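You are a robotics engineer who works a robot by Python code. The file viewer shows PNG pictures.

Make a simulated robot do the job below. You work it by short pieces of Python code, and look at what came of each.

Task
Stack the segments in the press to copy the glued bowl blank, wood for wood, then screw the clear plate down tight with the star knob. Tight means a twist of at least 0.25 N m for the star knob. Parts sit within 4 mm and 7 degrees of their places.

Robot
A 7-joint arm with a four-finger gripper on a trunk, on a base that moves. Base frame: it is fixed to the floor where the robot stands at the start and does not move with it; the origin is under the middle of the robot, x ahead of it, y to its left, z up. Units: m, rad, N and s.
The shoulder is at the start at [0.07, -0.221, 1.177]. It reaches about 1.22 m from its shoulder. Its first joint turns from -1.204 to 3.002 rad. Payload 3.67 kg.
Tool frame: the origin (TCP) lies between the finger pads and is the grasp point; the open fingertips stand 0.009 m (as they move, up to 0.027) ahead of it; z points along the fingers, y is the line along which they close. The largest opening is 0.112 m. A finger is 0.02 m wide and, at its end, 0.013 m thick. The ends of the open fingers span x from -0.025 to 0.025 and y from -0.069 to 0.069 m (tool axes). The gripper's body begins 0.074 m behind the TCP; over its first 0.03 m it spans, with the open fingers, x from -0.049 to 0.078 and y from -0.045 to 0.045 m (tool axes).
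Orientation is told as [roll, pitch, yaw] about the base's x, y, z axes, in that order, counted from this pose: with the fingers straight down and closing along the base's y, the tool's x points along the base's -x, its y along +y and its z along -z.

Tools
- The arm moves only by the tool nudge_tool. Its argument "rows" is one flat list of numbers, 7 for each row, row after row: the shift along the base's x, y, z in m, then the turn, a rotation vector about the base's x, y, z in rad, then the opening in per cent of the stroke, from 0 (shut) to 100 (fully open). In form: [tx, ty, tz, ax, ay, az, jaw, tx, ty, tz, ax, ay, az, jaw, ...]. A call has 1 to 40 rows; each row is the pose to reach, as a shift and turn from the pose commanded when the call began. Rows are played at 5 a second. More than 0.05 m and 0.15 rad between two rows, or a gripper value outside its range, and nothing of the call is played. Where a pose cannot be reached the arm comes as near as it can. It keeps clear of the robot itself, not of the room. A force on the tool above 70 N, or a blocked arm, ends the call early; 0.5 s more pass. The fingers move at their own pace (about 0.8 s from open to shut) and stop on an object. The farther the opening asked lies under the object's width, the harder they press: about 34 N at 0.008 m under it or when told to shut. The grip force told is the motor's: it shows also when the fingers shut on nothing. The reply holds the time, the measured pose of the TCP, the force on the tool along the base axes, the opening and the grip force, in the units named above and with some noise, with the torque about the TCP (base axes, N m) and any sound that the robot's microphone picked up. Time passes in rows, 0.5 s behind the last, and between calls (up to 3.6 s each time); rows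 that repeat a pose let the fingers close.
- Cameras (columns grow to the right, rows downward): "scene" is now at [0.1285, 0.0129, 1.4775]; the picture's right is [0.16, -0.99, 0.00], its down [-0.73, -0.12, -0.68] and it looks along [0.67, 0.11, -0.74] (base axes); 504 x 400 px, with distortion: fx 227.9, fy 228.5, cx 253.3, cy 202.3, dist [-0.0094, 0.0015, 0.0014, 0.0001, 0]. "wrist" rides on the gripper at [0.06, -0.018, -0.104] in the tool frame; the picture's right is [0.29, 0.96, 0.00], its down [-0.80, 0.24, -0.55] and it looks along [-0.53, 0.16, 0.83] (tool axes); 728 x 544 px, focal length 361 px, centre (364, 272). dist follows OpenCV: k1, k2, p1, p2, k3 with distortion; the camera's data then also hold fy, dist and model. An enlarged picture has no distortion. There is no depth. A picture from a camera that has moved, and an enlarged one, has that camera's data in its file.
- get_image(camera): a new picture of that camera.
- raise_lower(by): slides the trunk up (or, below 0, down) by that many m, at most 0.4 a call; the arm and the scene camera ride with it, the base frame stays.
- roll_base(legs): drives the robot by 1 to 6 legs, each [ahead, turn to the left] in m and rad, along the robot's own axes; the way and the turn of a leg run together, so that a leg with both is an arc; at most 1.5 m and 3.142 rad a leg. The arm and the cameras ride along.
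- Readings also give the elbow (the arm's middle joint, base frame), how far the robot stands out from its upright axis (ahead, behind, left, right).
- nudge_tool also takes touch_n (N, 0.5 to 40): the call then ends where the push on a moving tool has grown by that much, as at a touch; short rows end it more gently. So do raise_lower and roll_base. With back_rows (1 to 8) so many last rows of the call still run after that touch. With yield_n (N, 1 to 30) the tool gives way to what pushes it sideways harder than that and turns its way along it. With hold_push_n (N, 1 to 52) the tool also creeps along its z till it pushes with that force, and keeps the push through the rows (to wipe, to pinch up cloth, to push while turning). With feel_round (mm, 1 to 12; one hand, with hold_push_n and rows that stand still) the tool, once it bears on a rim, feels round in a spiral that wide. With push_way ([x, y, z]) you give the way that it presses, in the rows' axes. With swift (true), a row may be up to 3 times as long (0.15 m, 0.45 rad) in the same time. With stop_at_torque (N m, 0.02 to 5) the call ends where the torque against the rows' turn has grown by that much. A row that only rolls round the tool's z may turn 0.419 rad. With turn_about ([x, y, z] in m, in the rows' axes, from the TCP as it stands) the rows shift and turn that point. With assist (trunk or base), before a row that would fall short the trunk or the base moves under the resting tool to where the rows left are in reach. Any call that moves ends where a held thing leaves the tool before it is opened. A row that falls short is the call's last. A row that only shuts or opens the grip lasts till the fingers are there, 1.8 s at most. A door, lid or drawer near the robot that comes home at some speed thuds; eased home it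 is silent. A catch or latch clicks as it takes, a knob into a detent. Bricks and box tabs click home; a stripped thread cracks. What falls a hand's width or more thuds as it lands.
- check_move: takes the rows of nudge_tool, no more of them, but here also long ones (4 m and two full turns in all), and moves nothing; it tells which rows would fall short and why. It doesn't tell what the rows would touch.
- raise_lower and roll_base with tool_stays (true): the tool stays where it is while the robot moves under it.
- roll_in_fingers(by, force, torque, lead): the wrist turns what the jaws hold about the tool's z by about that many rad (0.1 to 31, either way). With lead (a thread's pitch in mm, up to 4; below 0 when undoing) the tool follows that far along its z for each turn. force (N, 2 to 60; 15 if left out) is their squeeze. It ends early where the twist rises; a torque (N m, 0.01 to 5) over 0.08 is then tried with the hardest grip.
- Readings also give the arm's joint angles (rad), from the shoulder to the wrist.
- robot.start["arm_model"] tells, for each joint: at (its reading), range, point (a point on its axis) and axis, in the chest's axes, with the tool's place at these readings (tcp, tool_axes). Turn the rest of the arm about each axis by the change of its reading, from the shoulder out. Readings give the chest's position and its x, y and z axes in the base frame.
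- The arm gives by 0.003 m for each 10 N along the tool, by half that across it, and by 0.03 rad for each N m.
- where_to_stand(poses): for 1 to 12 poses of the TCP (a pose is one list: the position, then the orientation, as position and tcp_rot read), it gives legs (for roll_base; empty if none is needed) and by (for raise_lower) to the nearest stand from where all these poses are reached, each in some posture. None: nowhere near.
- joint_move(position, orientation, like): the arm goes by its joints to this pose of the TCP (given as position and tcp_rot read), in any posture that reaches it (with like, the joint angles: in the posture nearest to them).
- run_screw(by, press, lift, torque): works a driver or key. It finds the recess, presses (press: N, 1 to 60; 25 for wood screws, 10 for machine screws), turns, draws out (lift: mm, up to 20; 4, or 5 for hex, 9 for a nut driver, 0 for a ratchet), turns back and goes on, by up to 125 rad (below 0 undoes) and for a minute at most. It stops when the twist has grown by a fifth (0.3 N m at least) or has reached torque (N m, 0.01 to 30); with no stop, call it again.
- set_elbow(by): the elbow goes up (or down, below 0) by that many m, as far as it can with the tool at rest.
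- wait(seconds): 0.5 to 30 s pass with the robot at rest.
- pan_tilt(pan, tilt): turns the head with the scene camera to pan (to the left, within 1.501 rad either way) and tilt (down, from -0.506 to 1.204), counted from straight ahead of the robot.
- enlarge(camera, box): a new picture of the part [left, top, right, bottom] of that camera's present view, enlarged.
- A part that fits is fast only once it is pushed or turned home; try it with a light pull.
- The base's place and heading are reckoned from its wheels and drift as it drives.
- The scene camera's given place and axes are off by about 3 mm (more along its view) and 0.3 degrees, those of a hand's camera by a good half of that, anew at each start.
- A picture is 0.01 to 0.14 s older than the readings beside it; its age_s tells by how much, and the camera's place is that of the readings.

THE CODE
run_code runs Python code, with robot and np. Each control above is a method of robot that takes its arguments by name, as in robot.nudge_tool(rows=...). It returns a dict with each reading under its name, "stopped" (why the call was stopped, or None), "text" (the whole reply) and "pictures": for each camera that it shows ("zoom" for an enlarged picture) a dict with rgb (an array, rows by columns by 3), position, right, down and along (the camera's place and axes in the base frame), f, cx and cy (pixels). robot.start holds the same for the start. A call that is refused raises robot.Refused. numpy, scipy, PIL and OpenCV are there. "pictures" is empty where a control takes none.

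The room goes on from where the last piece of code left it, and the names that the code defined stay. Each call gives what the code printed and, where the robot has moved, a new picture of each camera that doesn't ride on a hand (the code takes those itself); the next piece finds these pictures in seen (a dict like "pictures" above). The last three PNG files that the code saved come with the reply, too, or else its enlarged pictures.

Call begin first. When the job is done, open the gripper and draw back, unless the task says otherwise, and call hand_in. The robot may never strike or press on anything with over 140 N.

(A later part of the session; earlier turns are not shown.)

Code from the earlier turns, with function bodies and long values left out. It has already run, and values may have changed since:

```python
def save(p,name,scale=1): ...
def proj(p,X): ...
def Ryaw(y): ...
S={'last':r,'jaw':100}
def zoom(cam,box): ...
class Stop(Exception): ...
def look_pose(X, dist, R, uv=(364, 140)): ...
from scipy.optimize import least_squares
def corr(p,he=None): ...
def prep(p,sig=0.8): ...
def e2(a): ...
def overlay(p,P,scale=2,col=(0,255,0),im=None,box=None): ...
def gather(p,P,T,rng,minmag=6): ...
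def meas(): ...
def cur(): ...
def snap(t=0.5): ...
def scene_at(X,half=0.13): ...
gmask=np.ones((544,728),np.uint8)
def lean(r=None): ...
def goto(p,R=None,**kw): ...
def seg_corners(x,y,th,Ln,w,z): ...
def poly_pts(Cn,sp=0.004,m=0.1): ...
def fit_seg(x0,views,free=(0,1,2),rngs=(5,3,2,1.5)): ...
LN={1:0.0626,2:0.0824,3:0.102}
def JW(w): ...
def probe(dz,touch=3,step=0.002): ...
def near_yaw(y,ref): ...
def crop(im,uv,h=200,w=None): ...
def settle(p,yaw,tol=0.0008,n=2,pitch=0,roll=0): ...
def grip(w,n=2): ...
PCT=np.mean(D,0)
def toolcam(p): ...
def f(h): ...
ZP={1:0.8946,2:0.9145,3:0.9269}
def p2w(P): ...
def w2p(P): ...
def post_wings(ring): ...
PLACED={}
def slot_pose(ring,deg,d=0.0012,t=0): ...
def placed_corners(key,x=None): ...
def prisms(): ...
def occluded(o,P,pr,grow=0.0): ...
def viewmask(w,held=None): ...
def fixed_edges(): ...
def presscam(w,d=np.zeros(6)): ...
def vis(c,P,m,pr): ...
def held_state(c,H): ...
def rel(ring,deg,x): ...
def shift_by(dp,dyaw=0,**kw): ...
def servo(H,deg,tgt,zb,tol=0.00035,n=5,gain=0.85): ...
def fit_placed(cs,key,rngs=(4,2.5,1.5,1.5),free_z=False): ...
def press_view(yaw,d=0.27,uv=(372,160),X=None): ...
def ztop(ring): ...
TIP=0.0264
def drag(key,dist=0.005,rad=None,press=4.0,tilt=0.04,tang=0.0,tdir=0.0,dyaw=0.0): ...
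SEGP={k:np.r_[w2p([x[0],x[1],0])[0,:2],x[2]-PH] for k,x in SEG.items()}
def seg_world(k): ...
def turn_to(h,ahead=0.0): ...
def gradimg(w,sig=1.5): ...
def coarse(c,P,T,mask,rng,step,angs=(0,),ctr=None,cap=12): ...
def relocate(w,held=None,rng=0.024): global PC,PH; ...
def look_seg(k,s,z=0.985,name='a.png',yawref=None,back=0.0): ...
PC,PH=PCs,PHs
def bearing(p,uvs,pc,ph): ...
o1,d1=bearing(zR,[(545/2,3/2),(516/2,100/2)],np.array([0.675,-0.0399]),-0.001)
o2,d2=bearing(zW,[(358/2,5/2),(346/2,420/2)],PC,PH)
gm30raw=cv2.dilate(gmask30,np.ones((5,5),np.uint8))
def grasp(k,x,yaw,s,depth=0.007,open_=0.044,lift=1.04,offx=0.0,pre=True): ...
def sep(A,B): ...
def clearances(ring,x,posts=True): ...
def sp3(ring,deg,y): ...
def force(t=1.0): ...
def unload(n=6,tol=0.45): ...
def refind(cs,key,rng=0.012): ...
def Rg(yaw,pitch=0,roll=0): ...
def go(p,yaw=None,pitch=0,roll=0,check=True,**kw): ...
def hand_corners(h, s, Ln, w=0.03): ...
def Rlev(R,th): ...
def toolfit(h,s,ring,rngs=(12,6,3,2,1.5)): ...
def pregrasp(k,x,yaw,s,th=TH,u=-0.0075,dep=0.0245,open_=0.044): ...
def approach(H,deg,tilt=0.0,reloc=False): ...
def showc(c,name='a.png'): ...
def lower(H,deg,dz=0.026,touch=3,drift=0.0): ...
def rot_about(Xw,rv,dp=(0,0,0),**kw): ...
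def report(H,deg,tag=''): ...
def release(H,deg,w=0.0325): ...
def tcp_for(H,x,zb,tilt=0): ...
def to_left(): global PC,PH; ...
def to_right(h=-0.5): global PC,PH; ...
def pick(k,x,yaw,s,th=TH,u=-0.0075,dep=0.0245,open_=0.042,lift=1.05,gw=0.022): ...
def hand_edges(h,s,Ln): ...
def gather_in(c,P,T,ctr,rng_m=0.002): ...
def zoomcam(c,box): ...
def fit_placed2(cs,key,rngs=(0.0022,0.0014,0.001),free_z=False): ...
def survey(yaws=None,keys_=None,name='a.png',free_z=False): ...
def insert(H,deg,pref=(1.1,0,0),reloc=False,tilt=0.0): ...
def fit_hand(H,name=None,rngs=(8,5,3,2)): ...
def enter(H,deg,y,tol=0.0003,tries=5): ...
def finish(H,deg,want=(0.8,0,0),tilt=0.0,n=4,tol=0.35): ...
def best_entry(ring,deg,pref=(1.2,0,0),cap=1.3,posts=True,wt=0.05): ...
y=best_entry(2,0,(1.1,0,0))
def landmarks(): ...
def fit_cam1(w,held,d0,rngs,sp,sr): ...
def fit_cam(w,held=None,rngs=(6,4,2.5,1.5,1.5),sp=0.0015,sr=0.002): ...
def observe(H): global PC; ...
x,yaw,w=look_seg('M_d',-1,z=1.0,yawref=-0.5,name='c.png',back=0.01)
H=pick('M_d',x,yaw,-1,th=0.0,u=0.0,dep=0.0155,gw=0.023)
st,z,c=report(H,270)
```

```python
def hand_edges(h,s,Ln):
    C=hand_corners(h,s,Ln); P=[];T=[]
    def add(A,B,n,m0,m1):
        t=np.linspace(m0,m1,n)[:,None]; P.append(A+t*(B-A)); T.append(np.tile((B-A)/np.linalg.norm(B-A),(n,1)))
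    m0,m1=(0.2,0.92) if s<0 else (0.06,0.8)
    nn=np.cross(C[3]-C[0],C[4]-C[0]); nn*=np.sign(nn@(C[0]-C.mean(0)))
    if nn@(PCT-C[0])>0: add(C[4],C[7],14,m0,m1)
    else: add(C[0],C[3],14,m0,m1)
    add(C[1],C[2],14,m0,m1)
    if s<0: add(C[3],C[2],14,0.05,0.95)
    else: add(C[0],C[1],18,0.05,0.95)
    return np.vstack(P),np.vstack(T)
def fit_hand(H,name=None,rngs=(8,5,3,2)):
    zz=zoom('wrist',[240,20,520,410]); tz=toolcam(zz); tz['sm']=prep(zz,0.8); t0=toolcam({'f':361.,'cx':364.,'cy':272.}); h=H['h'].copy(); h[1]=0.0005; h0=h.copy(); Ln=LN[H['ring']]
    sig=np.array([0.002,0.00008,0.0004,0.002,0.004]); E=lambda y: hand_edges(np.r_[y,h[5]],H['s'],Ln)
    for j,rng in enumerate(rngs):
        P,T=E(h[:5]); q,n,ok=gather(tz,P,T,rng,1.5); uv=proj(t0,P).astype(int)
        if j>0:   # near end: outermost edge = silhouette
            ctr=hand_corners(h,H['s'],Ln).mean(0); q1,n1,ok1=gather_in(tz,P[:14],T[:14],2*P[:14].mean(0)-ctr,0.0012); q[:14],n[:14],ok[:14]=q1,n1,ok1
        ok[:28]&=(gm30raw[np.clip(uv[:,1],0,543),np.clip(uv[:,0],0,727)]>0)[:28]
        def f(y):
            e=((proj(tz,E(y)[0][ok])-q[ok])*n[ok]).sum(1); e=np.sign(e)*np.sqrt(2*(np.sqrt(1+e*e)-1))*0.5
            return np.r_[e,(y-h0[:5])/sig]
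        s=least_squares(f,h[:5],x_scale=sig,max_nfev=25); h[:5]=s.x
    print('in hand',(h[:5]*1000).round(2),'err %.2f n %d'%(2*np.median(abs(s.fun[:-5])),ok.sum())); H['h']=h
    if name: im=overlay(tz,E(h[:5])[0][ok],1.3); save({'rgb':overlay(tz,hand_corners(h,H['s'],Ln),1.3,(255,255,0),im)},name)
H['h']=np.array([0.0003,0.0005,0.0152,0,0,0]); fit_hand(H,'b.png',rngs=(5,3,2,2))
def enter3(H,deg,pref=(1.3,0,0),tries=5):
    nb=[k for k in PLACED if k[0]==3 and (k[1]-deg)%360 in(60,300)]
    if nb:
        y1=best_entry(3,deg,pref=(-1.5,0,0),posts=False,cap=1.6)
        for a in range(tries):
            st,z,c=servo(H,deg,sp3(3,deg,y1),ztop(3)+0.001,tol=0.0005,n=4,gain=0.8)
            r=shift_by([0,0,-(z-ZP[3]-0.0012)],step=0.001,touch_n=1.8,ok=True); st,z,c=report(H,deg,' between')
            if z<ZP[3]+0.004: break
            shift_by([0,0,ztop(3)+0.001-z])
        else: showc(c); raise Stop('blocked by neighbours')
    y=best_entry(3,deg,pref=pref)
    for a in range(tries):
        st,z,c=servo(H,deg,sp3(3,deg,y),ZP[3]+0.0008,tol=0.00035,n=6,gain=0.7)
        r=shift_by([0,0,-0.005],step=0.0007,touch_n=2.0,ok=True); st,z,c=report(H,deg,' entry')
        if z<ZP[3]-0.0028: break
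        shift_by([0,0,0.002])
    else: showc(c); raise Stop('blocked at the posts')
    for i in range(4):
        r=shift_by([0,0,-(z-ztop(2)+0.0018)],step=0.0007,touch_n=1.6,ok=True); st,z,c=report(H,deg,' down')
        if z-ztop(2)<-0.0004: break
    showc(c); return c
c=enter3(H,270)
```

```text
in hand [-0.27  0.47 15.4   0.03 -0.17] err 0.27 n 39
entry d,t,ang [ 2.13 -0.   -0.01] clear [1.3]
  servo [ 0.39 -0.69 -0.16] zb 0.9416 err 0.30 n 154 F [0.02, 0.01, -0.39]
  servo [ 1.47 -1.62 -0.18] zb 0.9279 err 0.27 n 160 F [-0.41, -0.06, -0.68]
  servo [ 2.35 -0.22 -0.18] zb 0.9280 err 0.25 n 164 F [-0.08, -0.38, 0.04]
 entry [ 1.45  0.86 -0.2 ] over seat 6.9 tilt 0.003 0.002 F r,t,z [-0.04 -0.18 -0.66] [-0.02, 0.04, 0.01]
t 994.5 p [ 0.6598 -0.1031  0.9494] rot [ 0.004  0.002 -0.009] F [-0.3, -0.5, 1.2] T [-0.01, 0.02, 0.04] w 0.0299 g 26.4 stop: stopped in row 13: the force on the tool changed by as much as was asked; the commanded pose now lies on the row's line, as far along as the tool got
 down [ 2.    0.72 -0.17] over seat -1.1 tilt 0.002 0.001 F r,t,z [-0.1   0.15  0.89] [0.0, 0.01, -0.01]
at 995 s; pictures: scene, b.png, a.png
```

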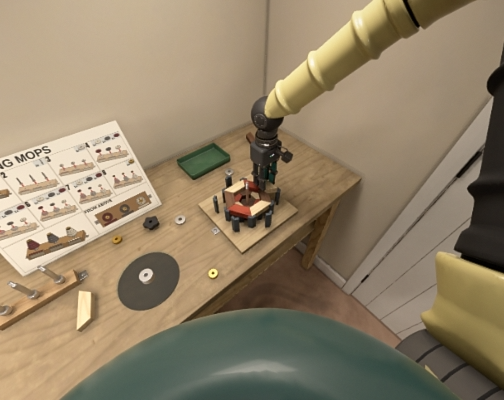

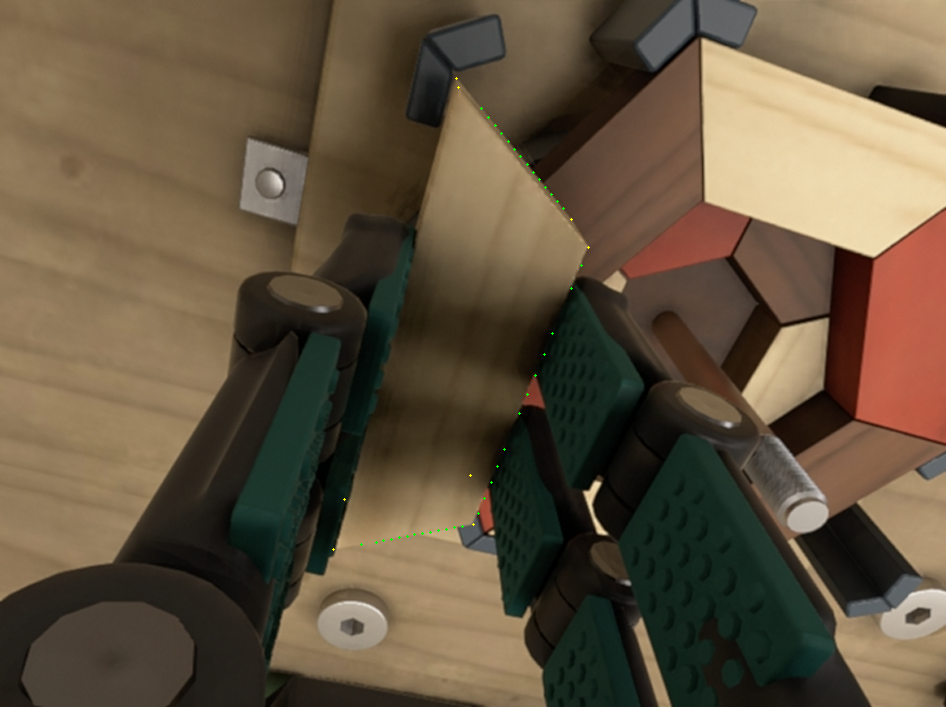

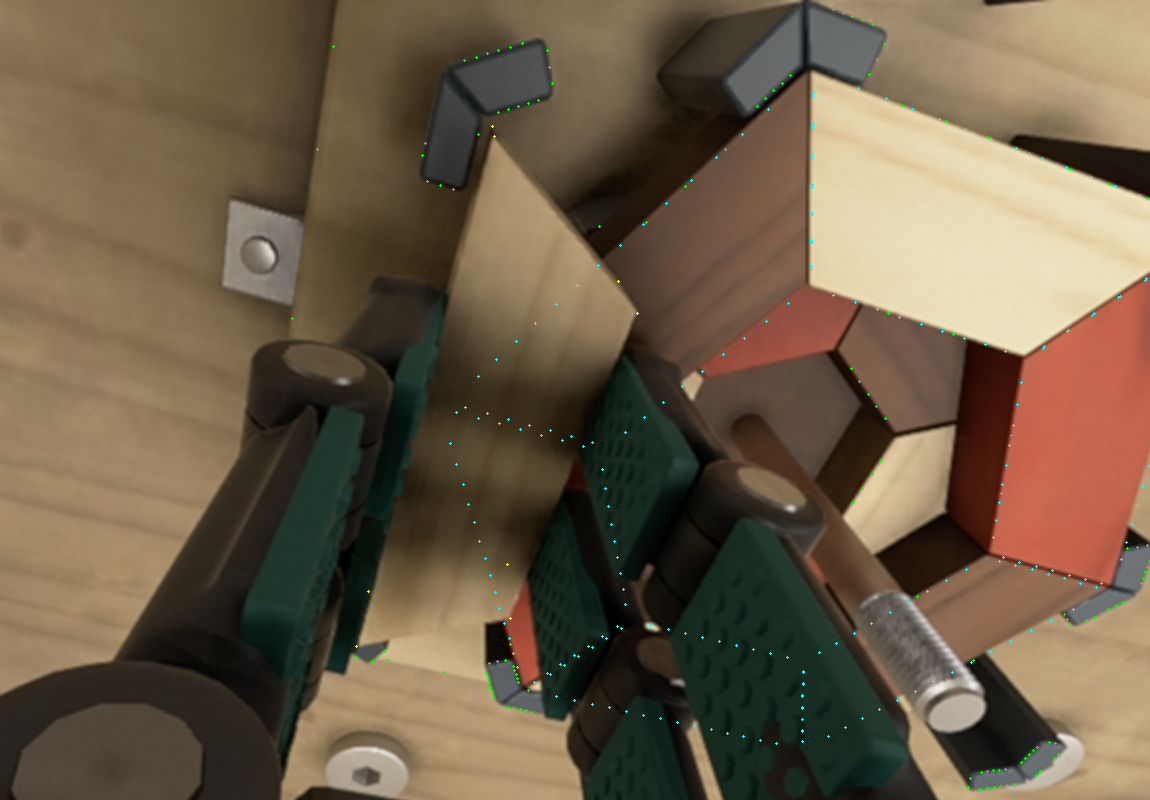

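```python
finish(H,270,(1.0,0.1,0),n=3); release(H,270)
cs=survey([0.0,1.6],free_z=True); 
for k in [(2,240),(2,300)]: fit_placed2(cs,k,free_z=True)
save(scene_at(np.r_[PC,0.91],0.11),'b.png',2)
```

```text
seat [ 2.03  0.54 -0.17] over seat -1.0 tilt 0.002 0.002 F r,t,z [-0.12  0.56  0.86] [-0.03, -0.04, 0.04]
 adj [ 1.82  0.48 -0.16] over seat -1.0 tilt 0.003 0.002 F r,t,z [-0.53 -0.23  0.57] [0.01, -0.05, 0.03]
 adj [0.72 1.17 0.08] over seat -0.3 tilt 0.001 0.009 F r,t,z [-1.15 -1.43  0.63] [0.02, 0.05, 0.05]
 adj [ 1.15  0.21 -0.16] over seat -0.9 tilt 0.001 0.002 F r,t,z [0.35 0.18 0.53] [-0.02, -0.04, 0.0]
before release [ 1.3   0.16 -0.17] over seat -1.0 tilt 0.002 0.002 F r,t,z [ 0.09 -0.02  0.37] [-0.02, -0.03, 0.02]
open 0.0322 0.1 [0.01, -0.3, 0.17]
view err 0.16 n 247 [-0.4 -0.5  0.4 -1.3  0.2 -1.2]
view err 0.18 n 257 [ 0.2 -0.8 -0.2 -0.3  0.3  1.1]
(3, 270) M_d d,t,ang [ 0.92  0.01 -0.29] z 0.9352 err 0.28 n 75
(2, 240) W_n d,t,ang [ 1.1  -1.39 -0.3 ] z 0.9158 err 0.30 n 52
(2, 300) R_p d,t,ang [ 0.8  -0.5   0.69] z 0.9158 err 0.36 n 52
at 1012 s; pictures: scene, a.png, b.png
```

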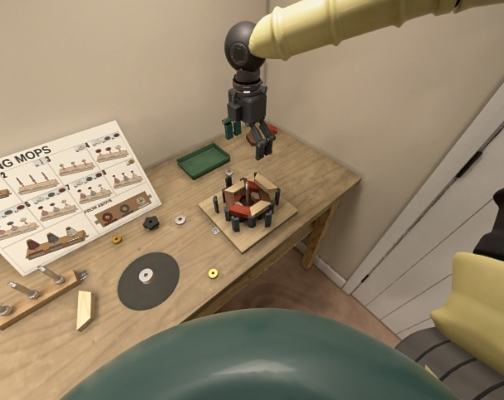

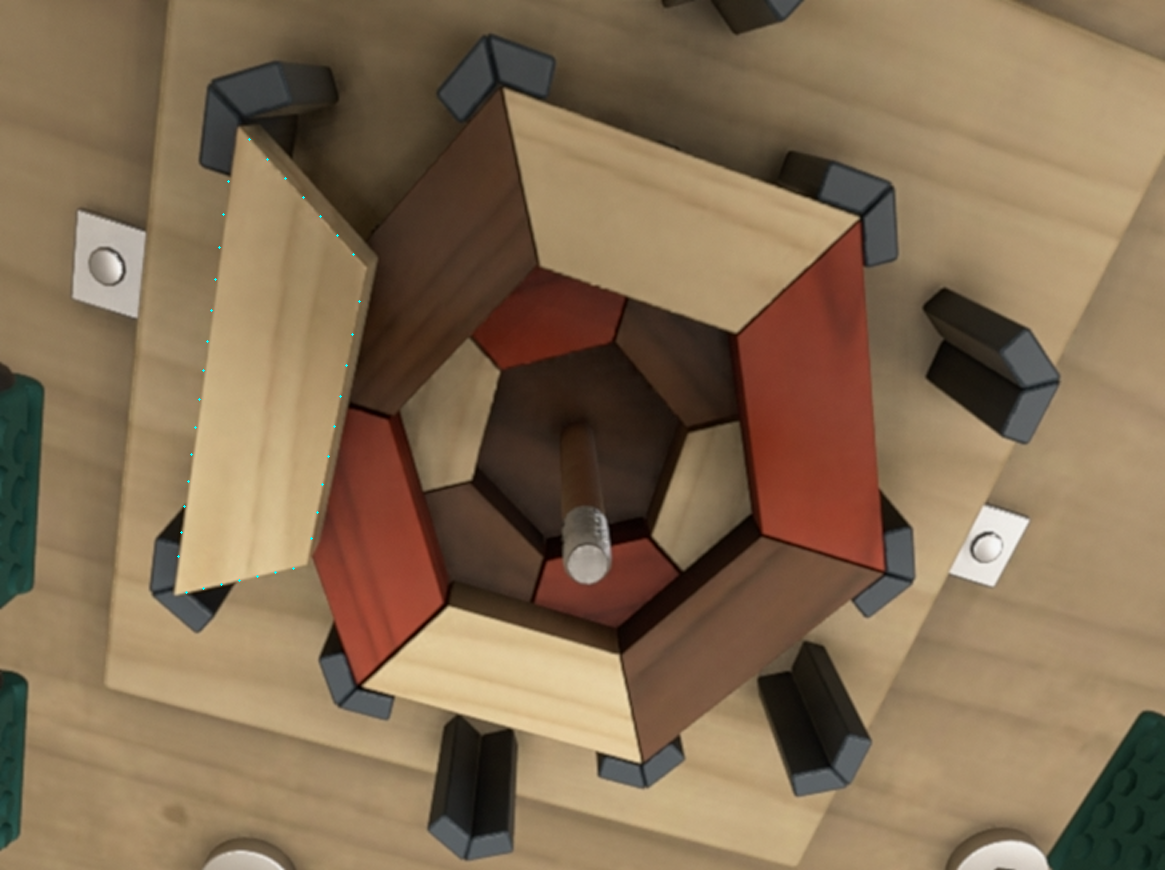

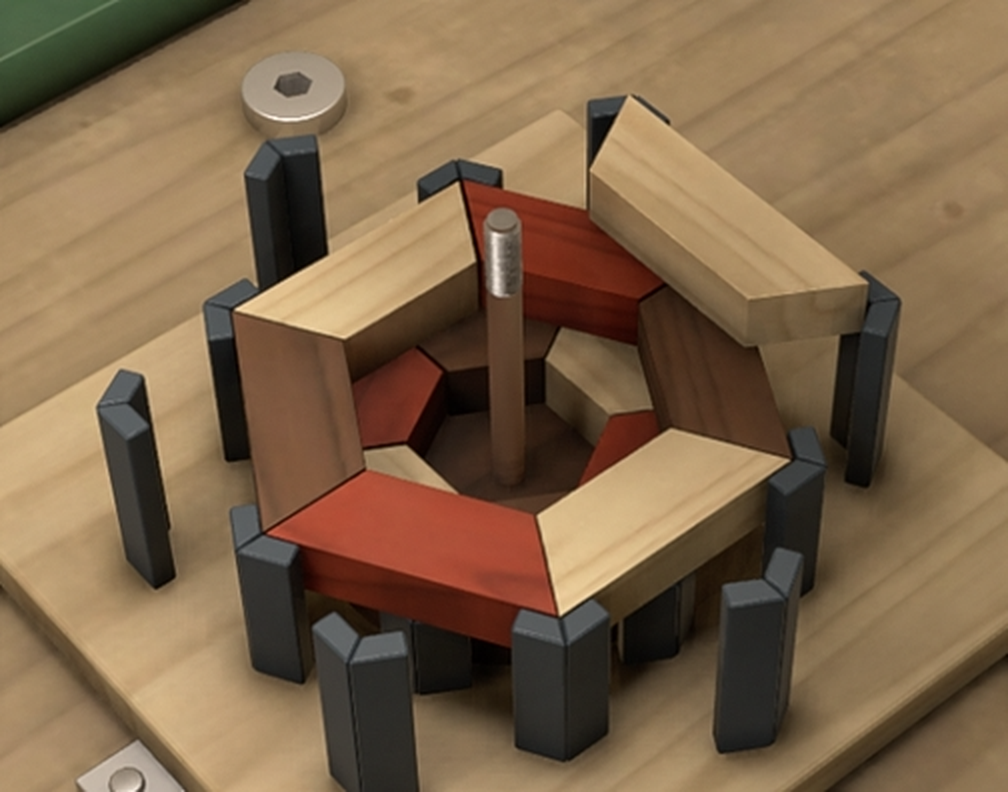

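```python
go([0.62,-0.02,1.09],0.3,v=False,step=0.03)
BASE_B=S['last']['robot x, y, heading']; print(BASE_B)
turn_to(-0.335,0.05); print(S['last']['text'])
p=look_pose(np.r_[PC,0.91],0.31,Ryaw(0),uv=(372,160)); r=go(p,0); c=relocate(snap())
x,yaw,w=look_seg('W_a',-1,z=0.99,yawref=-0.3,back=0.015)
print(w2p([x[0],x[1],0]))
```

```text
[0.1652, 0.3603, -0.52]
base [0.2101, 0.3445, -0.329] None elbow [0.391, -0.1748, 1.5608] lean 0.0003
t: 1016.7
position: [0.7306, 0.0583, 1.0896]
tcp_rot: [-0.003, -0.004, 0.496]
force: [0.5, 0.3, -0.6]
ft_torque: [-0.02, 0.02, -0.01]
gripper_width: 0.1115
grip_force: 0.0
joint angles: [2.602, 0.468, 0.646, 2.133, -0.845, -0.974, 0.173]
elbow: [0.391, -0.1748, 1.5608]
trunk travel left (down, up): [-0.616, 0.224]
robot x, y, heading: [0.2101, 0.3445, -0.329]
stands out: [0.659, 0.28, 0.3, 0.529]
chest position: [0.2094, 0.3472, 1.1677]
chest axes: [[0.9465, -0.3227, -0.0003], [0.3227, 0.9465, 0.0001], [0.0002, -0.0002, 1.0]]
head pan, tilt: [-0.199, 0.85]
stops so far: 2
t 1018.1 p [ 0.6381 -0.0476  1.1031] rot [ 0.005 -0.005  0.004] F [0.1, 0.3, 0.3] T [-0.01, 0.01, -0.03] w 0.1115 g 0.0 stop: None
press [ 0.6653 -0.0282] 0.0002 score 9.1/2.3 err 0.19 n 262
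W_a [ 0.9745 -0.3065 -1.8788] shift [-2.2  1.5 -0. ] score 6.8/4.6 err 0.13 36 L,w [0.1013 0.03  ] 
 q [2.143, 0.469, 0.447, 1.194, -0.707, -1.129, 0.195] elbow [0.5239, -0.2292, 1.3931] lean 0.0007
[[ 0.3091 -0.2784  0.    ]]
at 1024 s; pictures: scene, a.png
```

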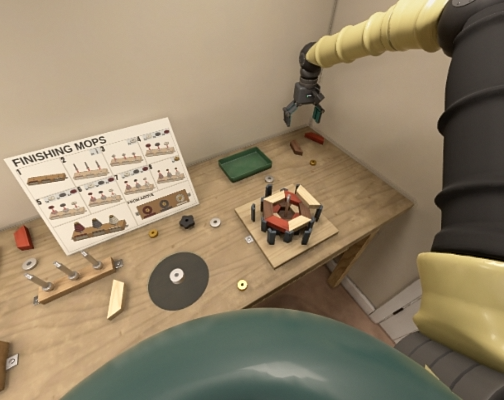

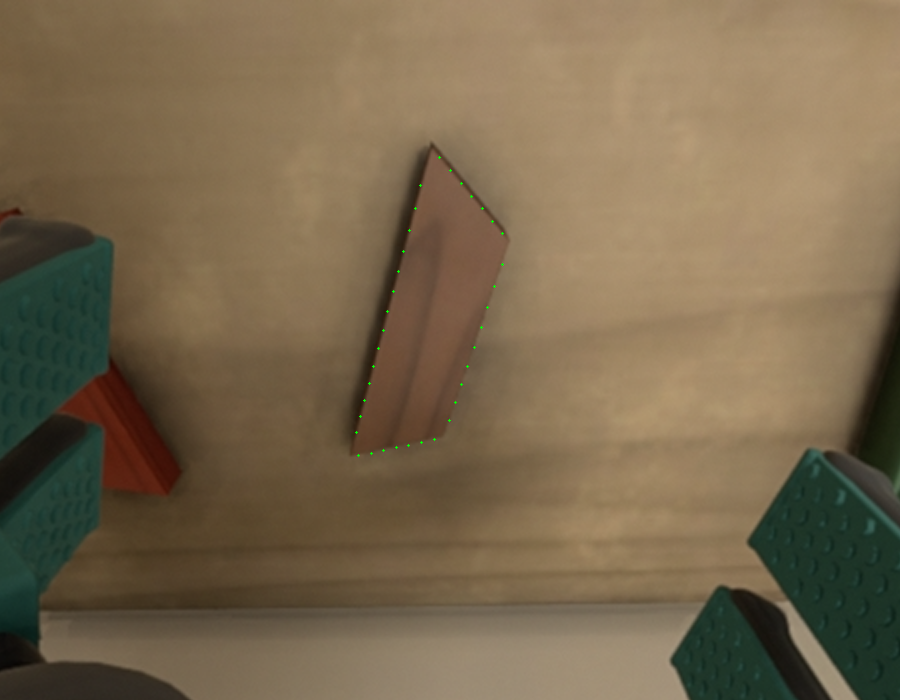

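```python
H=pick('W_a',x,yaw,-1,th=0.0,u=0.0,dep=0.0155,gw=0.023)
approach(H,330)
c=enter3(H,330,pref=(1.2,0.2,0))
finish(H,330,(0.9,0.0,0),n=3); release(H,330); cs=survey(name='c.png')
```

```text
pre-grip [ 1.3  1.6 15.7 -0.3] err 0.31
 pre-grip [ 0.7  0.4 15.2  1.1] err 0.17
w 0.03 g 26.5 [0.1, -1.1, 1.0]
in hand [ 0.32  0.46 15.54  0.14 -0.35] err 0.19 n 41
q [2.517, 0.682, 0.569, 2.093, -1.044, -1.044, -0.473] elbow [0.3561, -0.266, 1.485]
  high [-3.13 -0.55 -0.29] 0.9569 0.28 161
entry d,t,ang [-1.5  0.   0. ] clear [1000.      1.78]
  servo [0.06 0.57 0.16] zb 0.9415 err 0.21 n 156 F [0.17, 0.23, -0.31]
  servo [-1.31 -0.07  0.17] zb 0.9367 err 0.23 n 154 F [0.02, 0.38, -0.59]
 between [-1.61  0.38  0.15] over seat 12.6 tilt -0.004 0.001 F r,t,z [-0.25 -0.15 -0.7 ] [-0.02, 0.01, 0.02]
entry d,t,ang [1.21 0.25 0.02] clear [0.63 0.63]
  servo [-1.6   0.35  0.13] zb 0.9289 err 0.35 n 157 F [0.05, -0.19, -0.14]
  servo [1.78 0.41 0.18] zb 0.9277 err 0.31 n 157 F [-0.07, 0.0, -0.28]
  servo [1.72 0.39 0.19] zb 0.9277 err 0.31 n 155 F [0.18, 0.0, -0.15]
  servo [ 0.89 -0.76  0.14] zb 0.9278 err 0.31 n 160 F [-0.2, 0.0, 0.09]
  servo [ 0.59 -0.17  0.11] zb 0.9276 err 0.41 n 157 F [0.05, 0.17, -0.55]
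  servo [1.43 0.51 0.17] zb 0.9281 err 0.32 n 154 F [-0.12, 0.05, 0.31]
 entry [1.24 1.01 0.16] over seat 6.8 tilt -0.006 0.004 F r,t,z [ 0.24 -0.51 -0.31] [0.01, 0.02, 0.01]
 down [1.43 0.46 0.14] over seat -0.7 tilt -0.006 0.005 F r,t,z [ 0.13  0.22 -0.2 ] [-0.02, -0.04, 0.0]
 seat [1.44 0.47 0.13] over seat -0.7 tilt -0.006 0.005 F r,t,z [-0.17 -0.28 -0.08] [-0.05, 0.0, -0.02]
 adj [1.04 0.71 0.1 ] over seat -0.8 tilt -0.006 0.005 F r,t,z [-0.24  0.15  0.36] [0.01, 0.04, 0.0]
 adj [0.75 0.1  0.11] over seat -0.8 tilt -0.005 0.005 F r,t,z [-0.33  0.53  0.78] [-0.04, 0.02, 0.0]
before release [0.74 0.06 0.13] over seat -0.8 tilt -0.005 0.005 F r,t,z [-0.3  -0.04  0.76] [0.03, 0.06, -0.01]
open 0.0324 0.0 [0.14, 0.02, 0.32]
view err 0.15 n 232 [ 1.2  0.2  0.4 -0.5 -0.3  2.9]
(3, 270) M_d d,t,ang [ 0.83 -0.24 -0.15] z 0.9360 err 0.30 n 40
(3, 330) W_a d,t,ang [ 0.66 -0.06  0.04] z 0.9360 err 0.47 n 40
at 1069 s; pictures: scene, b.png, a.png, c.png
```

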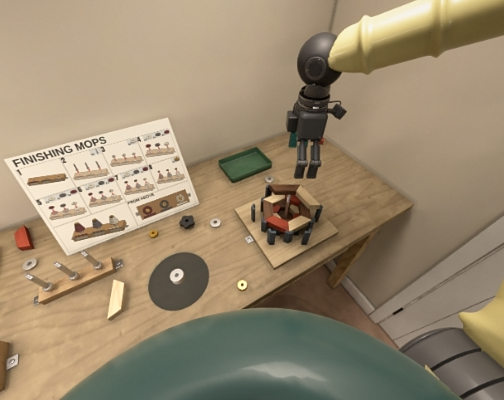

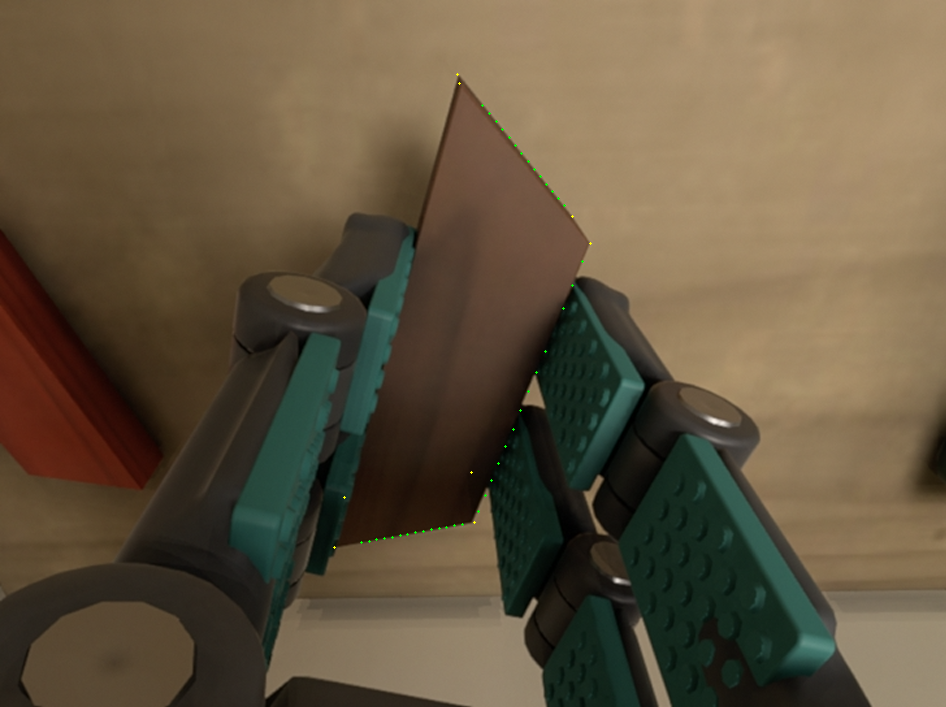

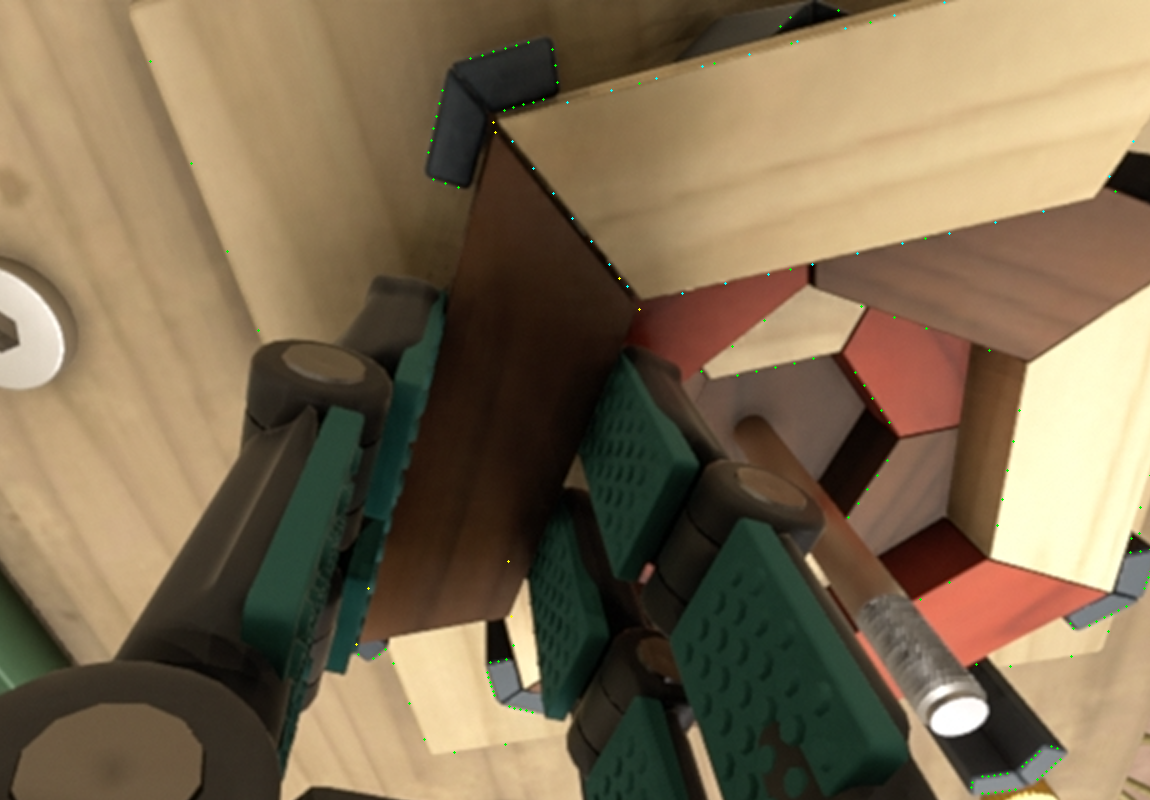

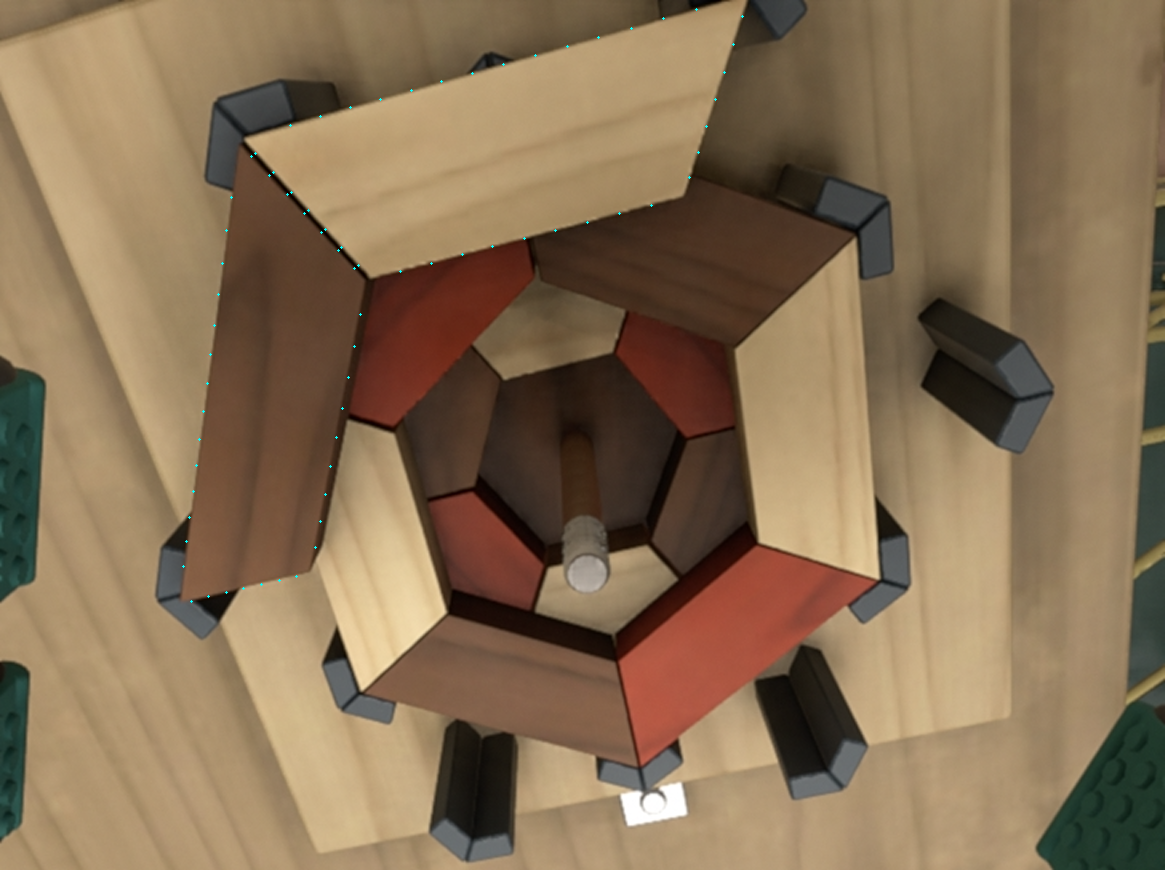

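```python
p=p2w([0.305,-0.365,1.0])[0]
go(p+[0,0.03,0.05],-1.1,jaw=100,step=0.03,v=False); r=go(p,-1.1,step=0.02); print(r['joint angles'],r['elbow'],lean())
w=snap(); c=corr(w); x=seg_world('R_b')
P,T=poly_pts(seg_corners(*x)); b,s2_=coarse(c,P,T,gmask,0.015,0.001,angs=(-0.1,-0.05,0,0.05,0.1),ctr=np.r_[x[:2],0],cap=8); x[:3]+=b[1:]
xRb,e,n=fit_seg(x,[w],rngs=(3,2,1.5)); print(xRb,e,n,b,s2_,w2p([xRb[0],xRb[1],0]))
im=overlay(c,poly_pts(seg_corners(*xRb))[0],1.5); im=overlay(c,p2w([[xx,-0.463,0.8425] for xx in np.arange(0.1,0.44,0.01)]+[[0.435,yy,0.8425] for yy in np.arange(-0.46,-0.2,0.01)]),1.5,(255,0,0),im); save({'rgb':im},'a.png')
```

```text
t 1074.3 p [ 0.969  -0.393   0.9998] rot [-0.001 -0.001 -1.098] F [0.0, 0.8, 0.0] T [-0.02, 0.02, -0.02] w 0.1119 g 0.1 stop: None
[2.087, 0.429, 0.302, 0.96, -0.513, -1.187, 0.752] [0.5461, -0.2198, 1.3725] 0.0004123105625617661
[ 0.9907 -0.4358  1.8984  0.102   0.03    0.863 ] 0.17076275004839359 37 (np.float64(7.885502928407388), np.float64(0.008000000000000021), np.float64(-0.000999999999999987), 0) 4.962453599651987 [[ 0.3264 -0.4084  0.    ]]
at 1075 s; pictures: scene, a.png
```

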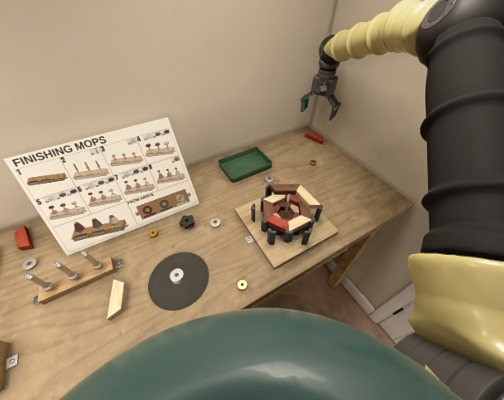

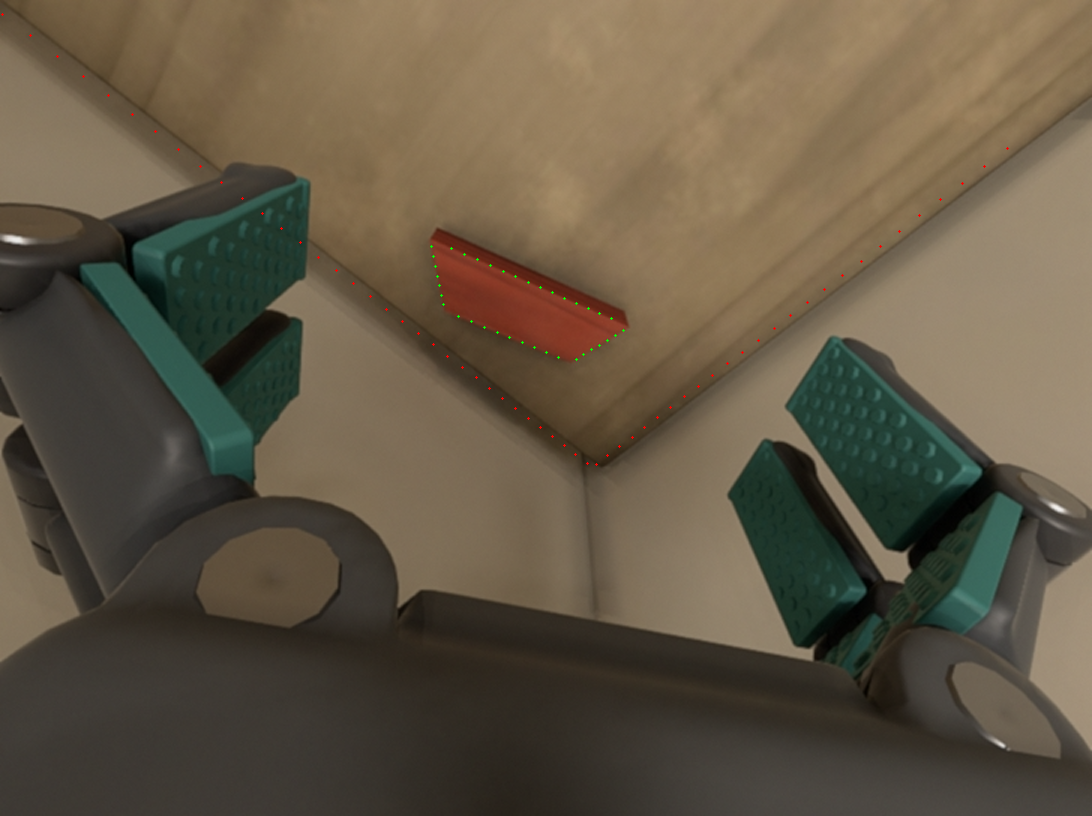

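```python
o3,d3=bearing(c,[(583/1.5,457/1.5),(597/1.5,612/1.5)],PC,PH)
for (oo,dd) in((o1,d1),(o2,d2)): t=np.linalg.solve(np.c_[dd,-d3],o3-oo); print('corner',oo+t[0]*dd)
yaw=xRb[2]-np.pi/2; roll=-0.2; R=Rg(yaw,0,roll); out=e2(xRb[2])
tipc=np.array([xRb[0],xRb[1],0.8415+0.0125]); p=tipc-R@[0,0,TIP]; print(p,w2p(p))
# clearance of the hand's corners to the wall
pts=np.array([[x_,y_,z_] for x_ in(-0.049,0.033) for y_ in(-0.045,0.045) for z_ in(-0.074,-0.15)]+[[0.088,y_,z_] for y_ in(-0.033,-0.003) for z_ in(-0.1,-0.14)]+[[x_,-0.044,-0.026] for x_ in(-0.027,0.027)]+[[x_,-0.036,0.026] for x_ in(-0.026,0.026)])
print('nearest to wall',w2p(pts@R.T+p)[:,1].min(),'x max',w2p(pts@R.T+p)[:,0].max())
grip(0.044,1)
r=go(p+0.05*out+[0,0,0.08],yaw,0,roll,step=0.02)
r=go(p+[0,0,0.035],yaw,0,roll,step=0.008,touch_n=4); print(r['joint angles'],lean())
w=snap(); c=corr(w); xx,e,n=fit_seg(xRb,[w],rngs=(10,6,3,2)); print(xx-xRb,e); save({'rgb':overlay(c,poly_pts(seg_corners(*xx))[0],1.5)},'a.png'); save(scene_at(meas()[0]+[0,0,0.05],0.15),'b.png',2)
```

```text
[array([ 0.7625, -0.647 ]), array([ 0.7631, -0.6463])]
corner [ 0.4464 -0.4792]
corner [ 0.3879 -0.4295]
[ 0.989  -0.4309  0.8799] [[ 0.3247 -0.4034  0.8799]]
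nearest to wall -0.45007564708496767 x max 0.38053647295451776
t 1078.6 p [ 0.9742 -0.3858  0.959 ] rot [-0.198  0.005  0.331] F [-0.8, -0.8, -0.1] T [-0.03, 0.0, 0.01] w 0.0438 g 0.0 stop: None
t 1081.8 p [ 0.9885 -0.4316  0.9137] rot [-0.202  0.     0.326] F [0.0, 0.2, 1.2] T [0.02, 0.02, 0.0] w 0.0438 g 0.0 stop: None
[1.944, 0.496, 0.48, 0.951, -0.895, -1.03, -0.501] 0.0006708203932499369
[ 0.0011  0.001  -0.0011  0.      0.      0.    ] 0.133958344511743
at 1082 s; pictures: scene, a.png, b.png
```

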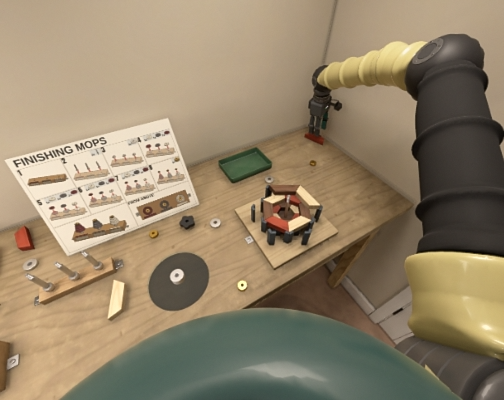

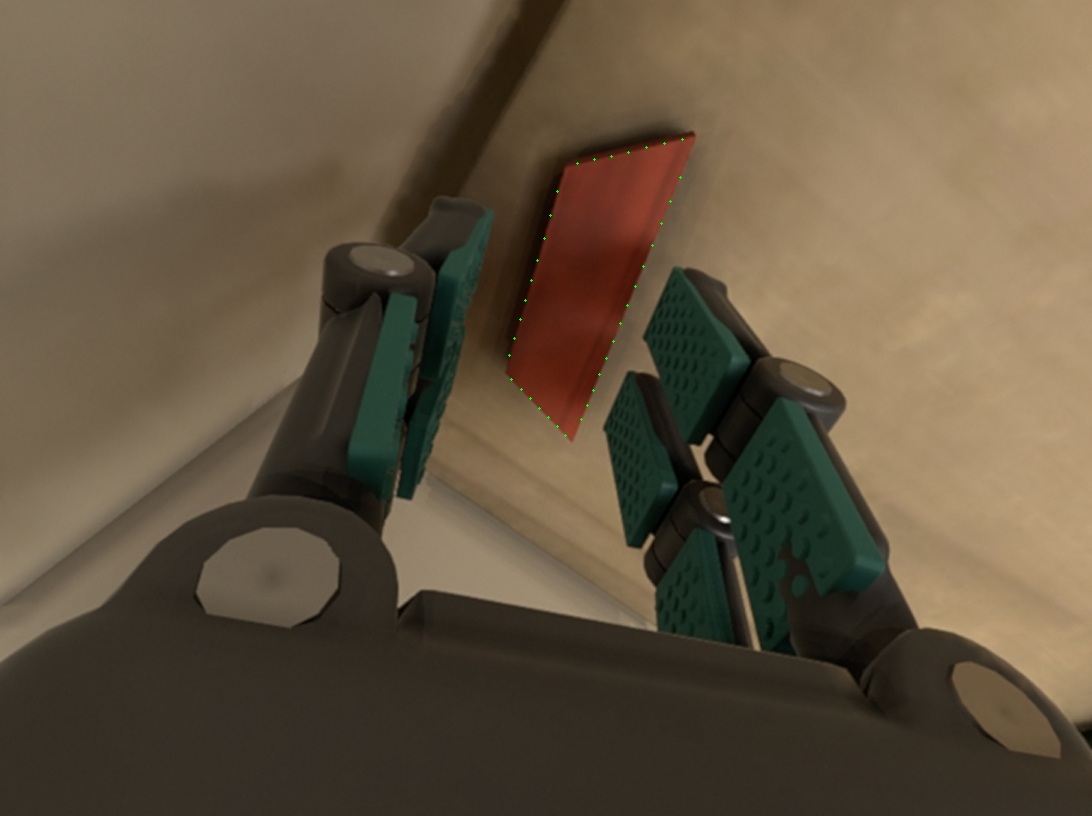

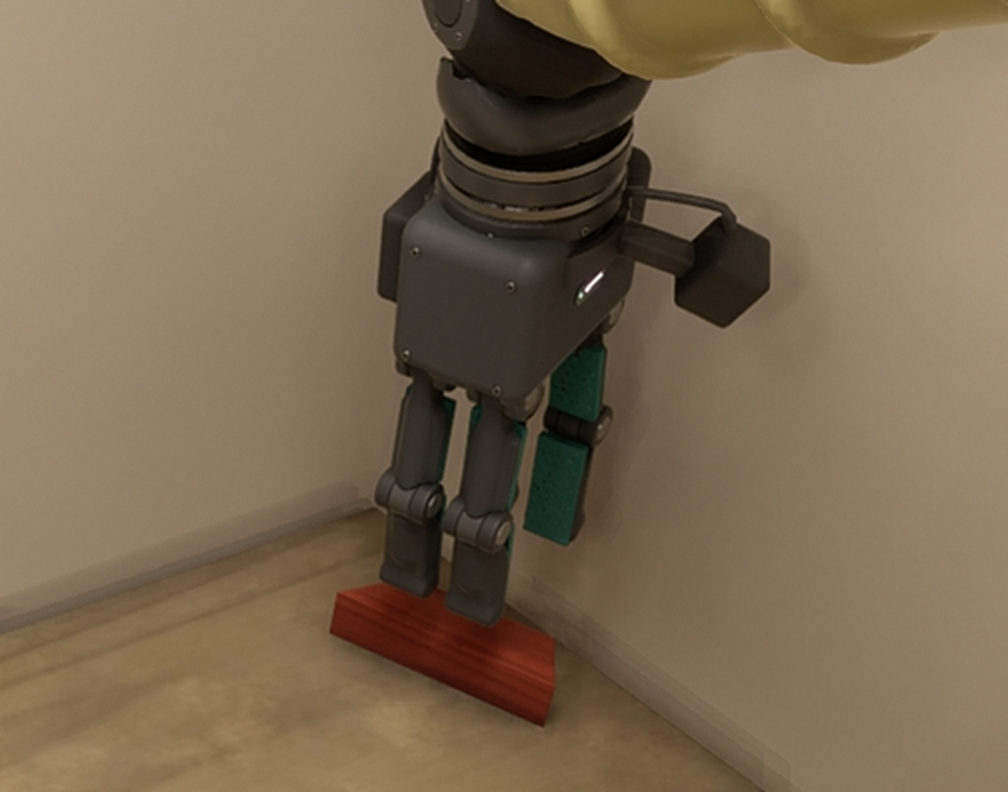

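```python
p=p+[0.001,0.001,0]
r=go(p+[0,0,-0.002],yaw,0,roll,step=0.004,touch_n=3)
tip2=np.array([xx[0],xx[1],0.8415+0.009])+0.03*out
r=go(tip2-Rg(yaw,0,-0.05)@[0,0,TIP],yaw,0,-0.05,step=0.003,astep=0.02,touch_n=5)
r=go(tip2+0.035*out-Rg(yaw)@[0,0,TIP],yaw,0,0,step=0.003,touch_n=5)
r=goto(cur()[0]-0.006*out,step=0.003)
x=xx.copy(); x[:2]=(tip2+0.035*out-0.007*out)[:2]
goto(cur()[0]+[0,0,0.03],step=0.01)
H=pick('R_b',x,yaw,1,th=0.0,u=0.0,dep=0.0155,gw=0.023)
```

```text
t 1085.0 p [ 0.9893 -0.4333  0.8776] rot [-0.203  0.     0.326] F [0.8, 1.1, 0.2] T [0.02, -0.02, 0.0] w 0.0438 g 0.1 stop: None
t 1087.2 p [ 0.9829 -0.4073  0.8779] rot [-0.05  -0.001  0.325] F [0.5, 0.5, 0.2] T [0.01, 0.01, -0.02] w 0.0438 g 0.1 stop: None
t 1090.0 p [ 0.9715 -0.375   0.8774] rot [-0.005 -0.001  0.325] F [-0.4, -0.4, -0.1] T [0.01, 0.03, -0.02] w 0.0438 g 0.7 stop: None
t 1090.9 p [ 0.9739 -0.3803  0.8763] rot [-0.003  0.     0.325] F [-0.9, 0.6, -0.5] T [-0.01, 0.01, -0.02] w 0.0438 g 0.1 stop: None
t 1092.1 p [ 0.9737 -0.3803  0.9069] rot [-0.005 -0.001  0.325] F [-0.4, -0.7, 0.3] T [-0.01, 0.0, 0.0] w 0.0438 g 0.0 stop: None
 pre-grip [ 1.   0.1 17.   3.8] err 0.30
 pre-grip [ 1.   0.8 15.3  3.9] err 0.27
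 pre-grip [-2.4  0.2 17.  -4.7] err 0.20
 pre-grip [ 2.3  0.6 13.7  4.1] err 0.33
w 0.0299 g 27.4 [0.4, 0.0, -0.3]
in hand [ 1.66  0.44 13.3  -0.   -1.33] err 0.36 n 46
at 1105 s; pictures: scene, b.png
```

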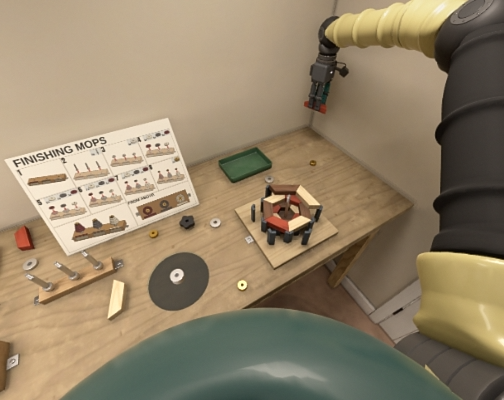

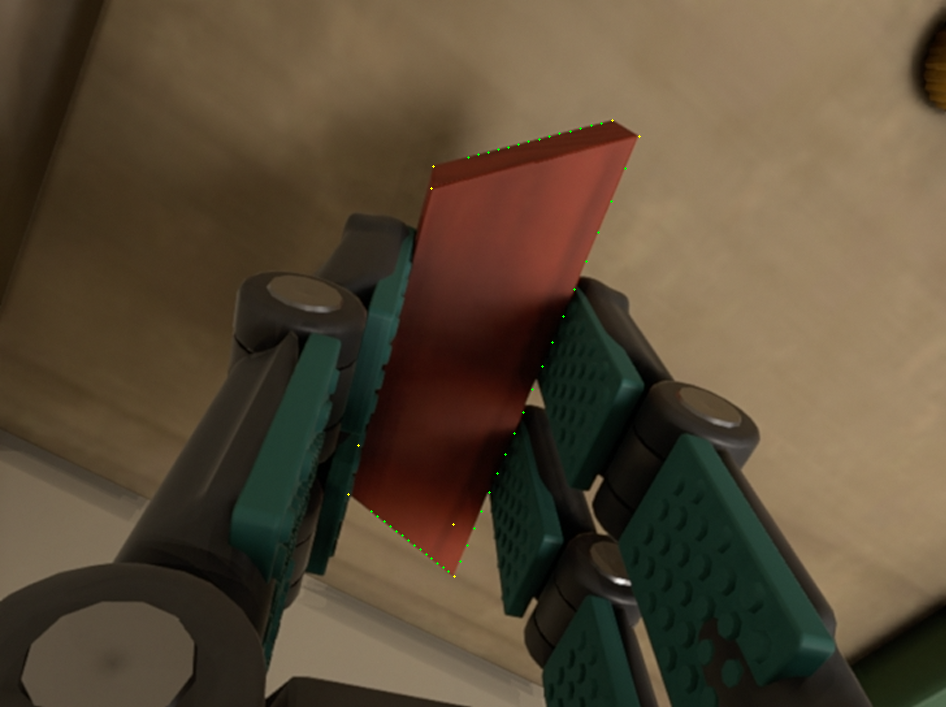

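```python
goto([0.80,-0.2,1.06],step=0.03,v=False)
approach(H,210)
st,z,c=report(H,210); print(c['n'],c['frac'],c['err']); showc(c)
```

```text
q [2.639, 0.956, 0.562, 2.374, -1.201, -1.176, -1.375] elbow [0.2391, -0.3345, 1.427]
  high [ 0.41  0.79 -0.08] 0.9562 0.40 146
 [-1.2  -0.01  0.2 ] over seat 25.7 tilt 0.003 -0.005 F r,t,z [-0.29  0.26 -0.58] [0.0, -0.01, 0.0]
118 0.959349593495935 0.3502714171226449
at 1115 s; pictures: scene, a.png
```

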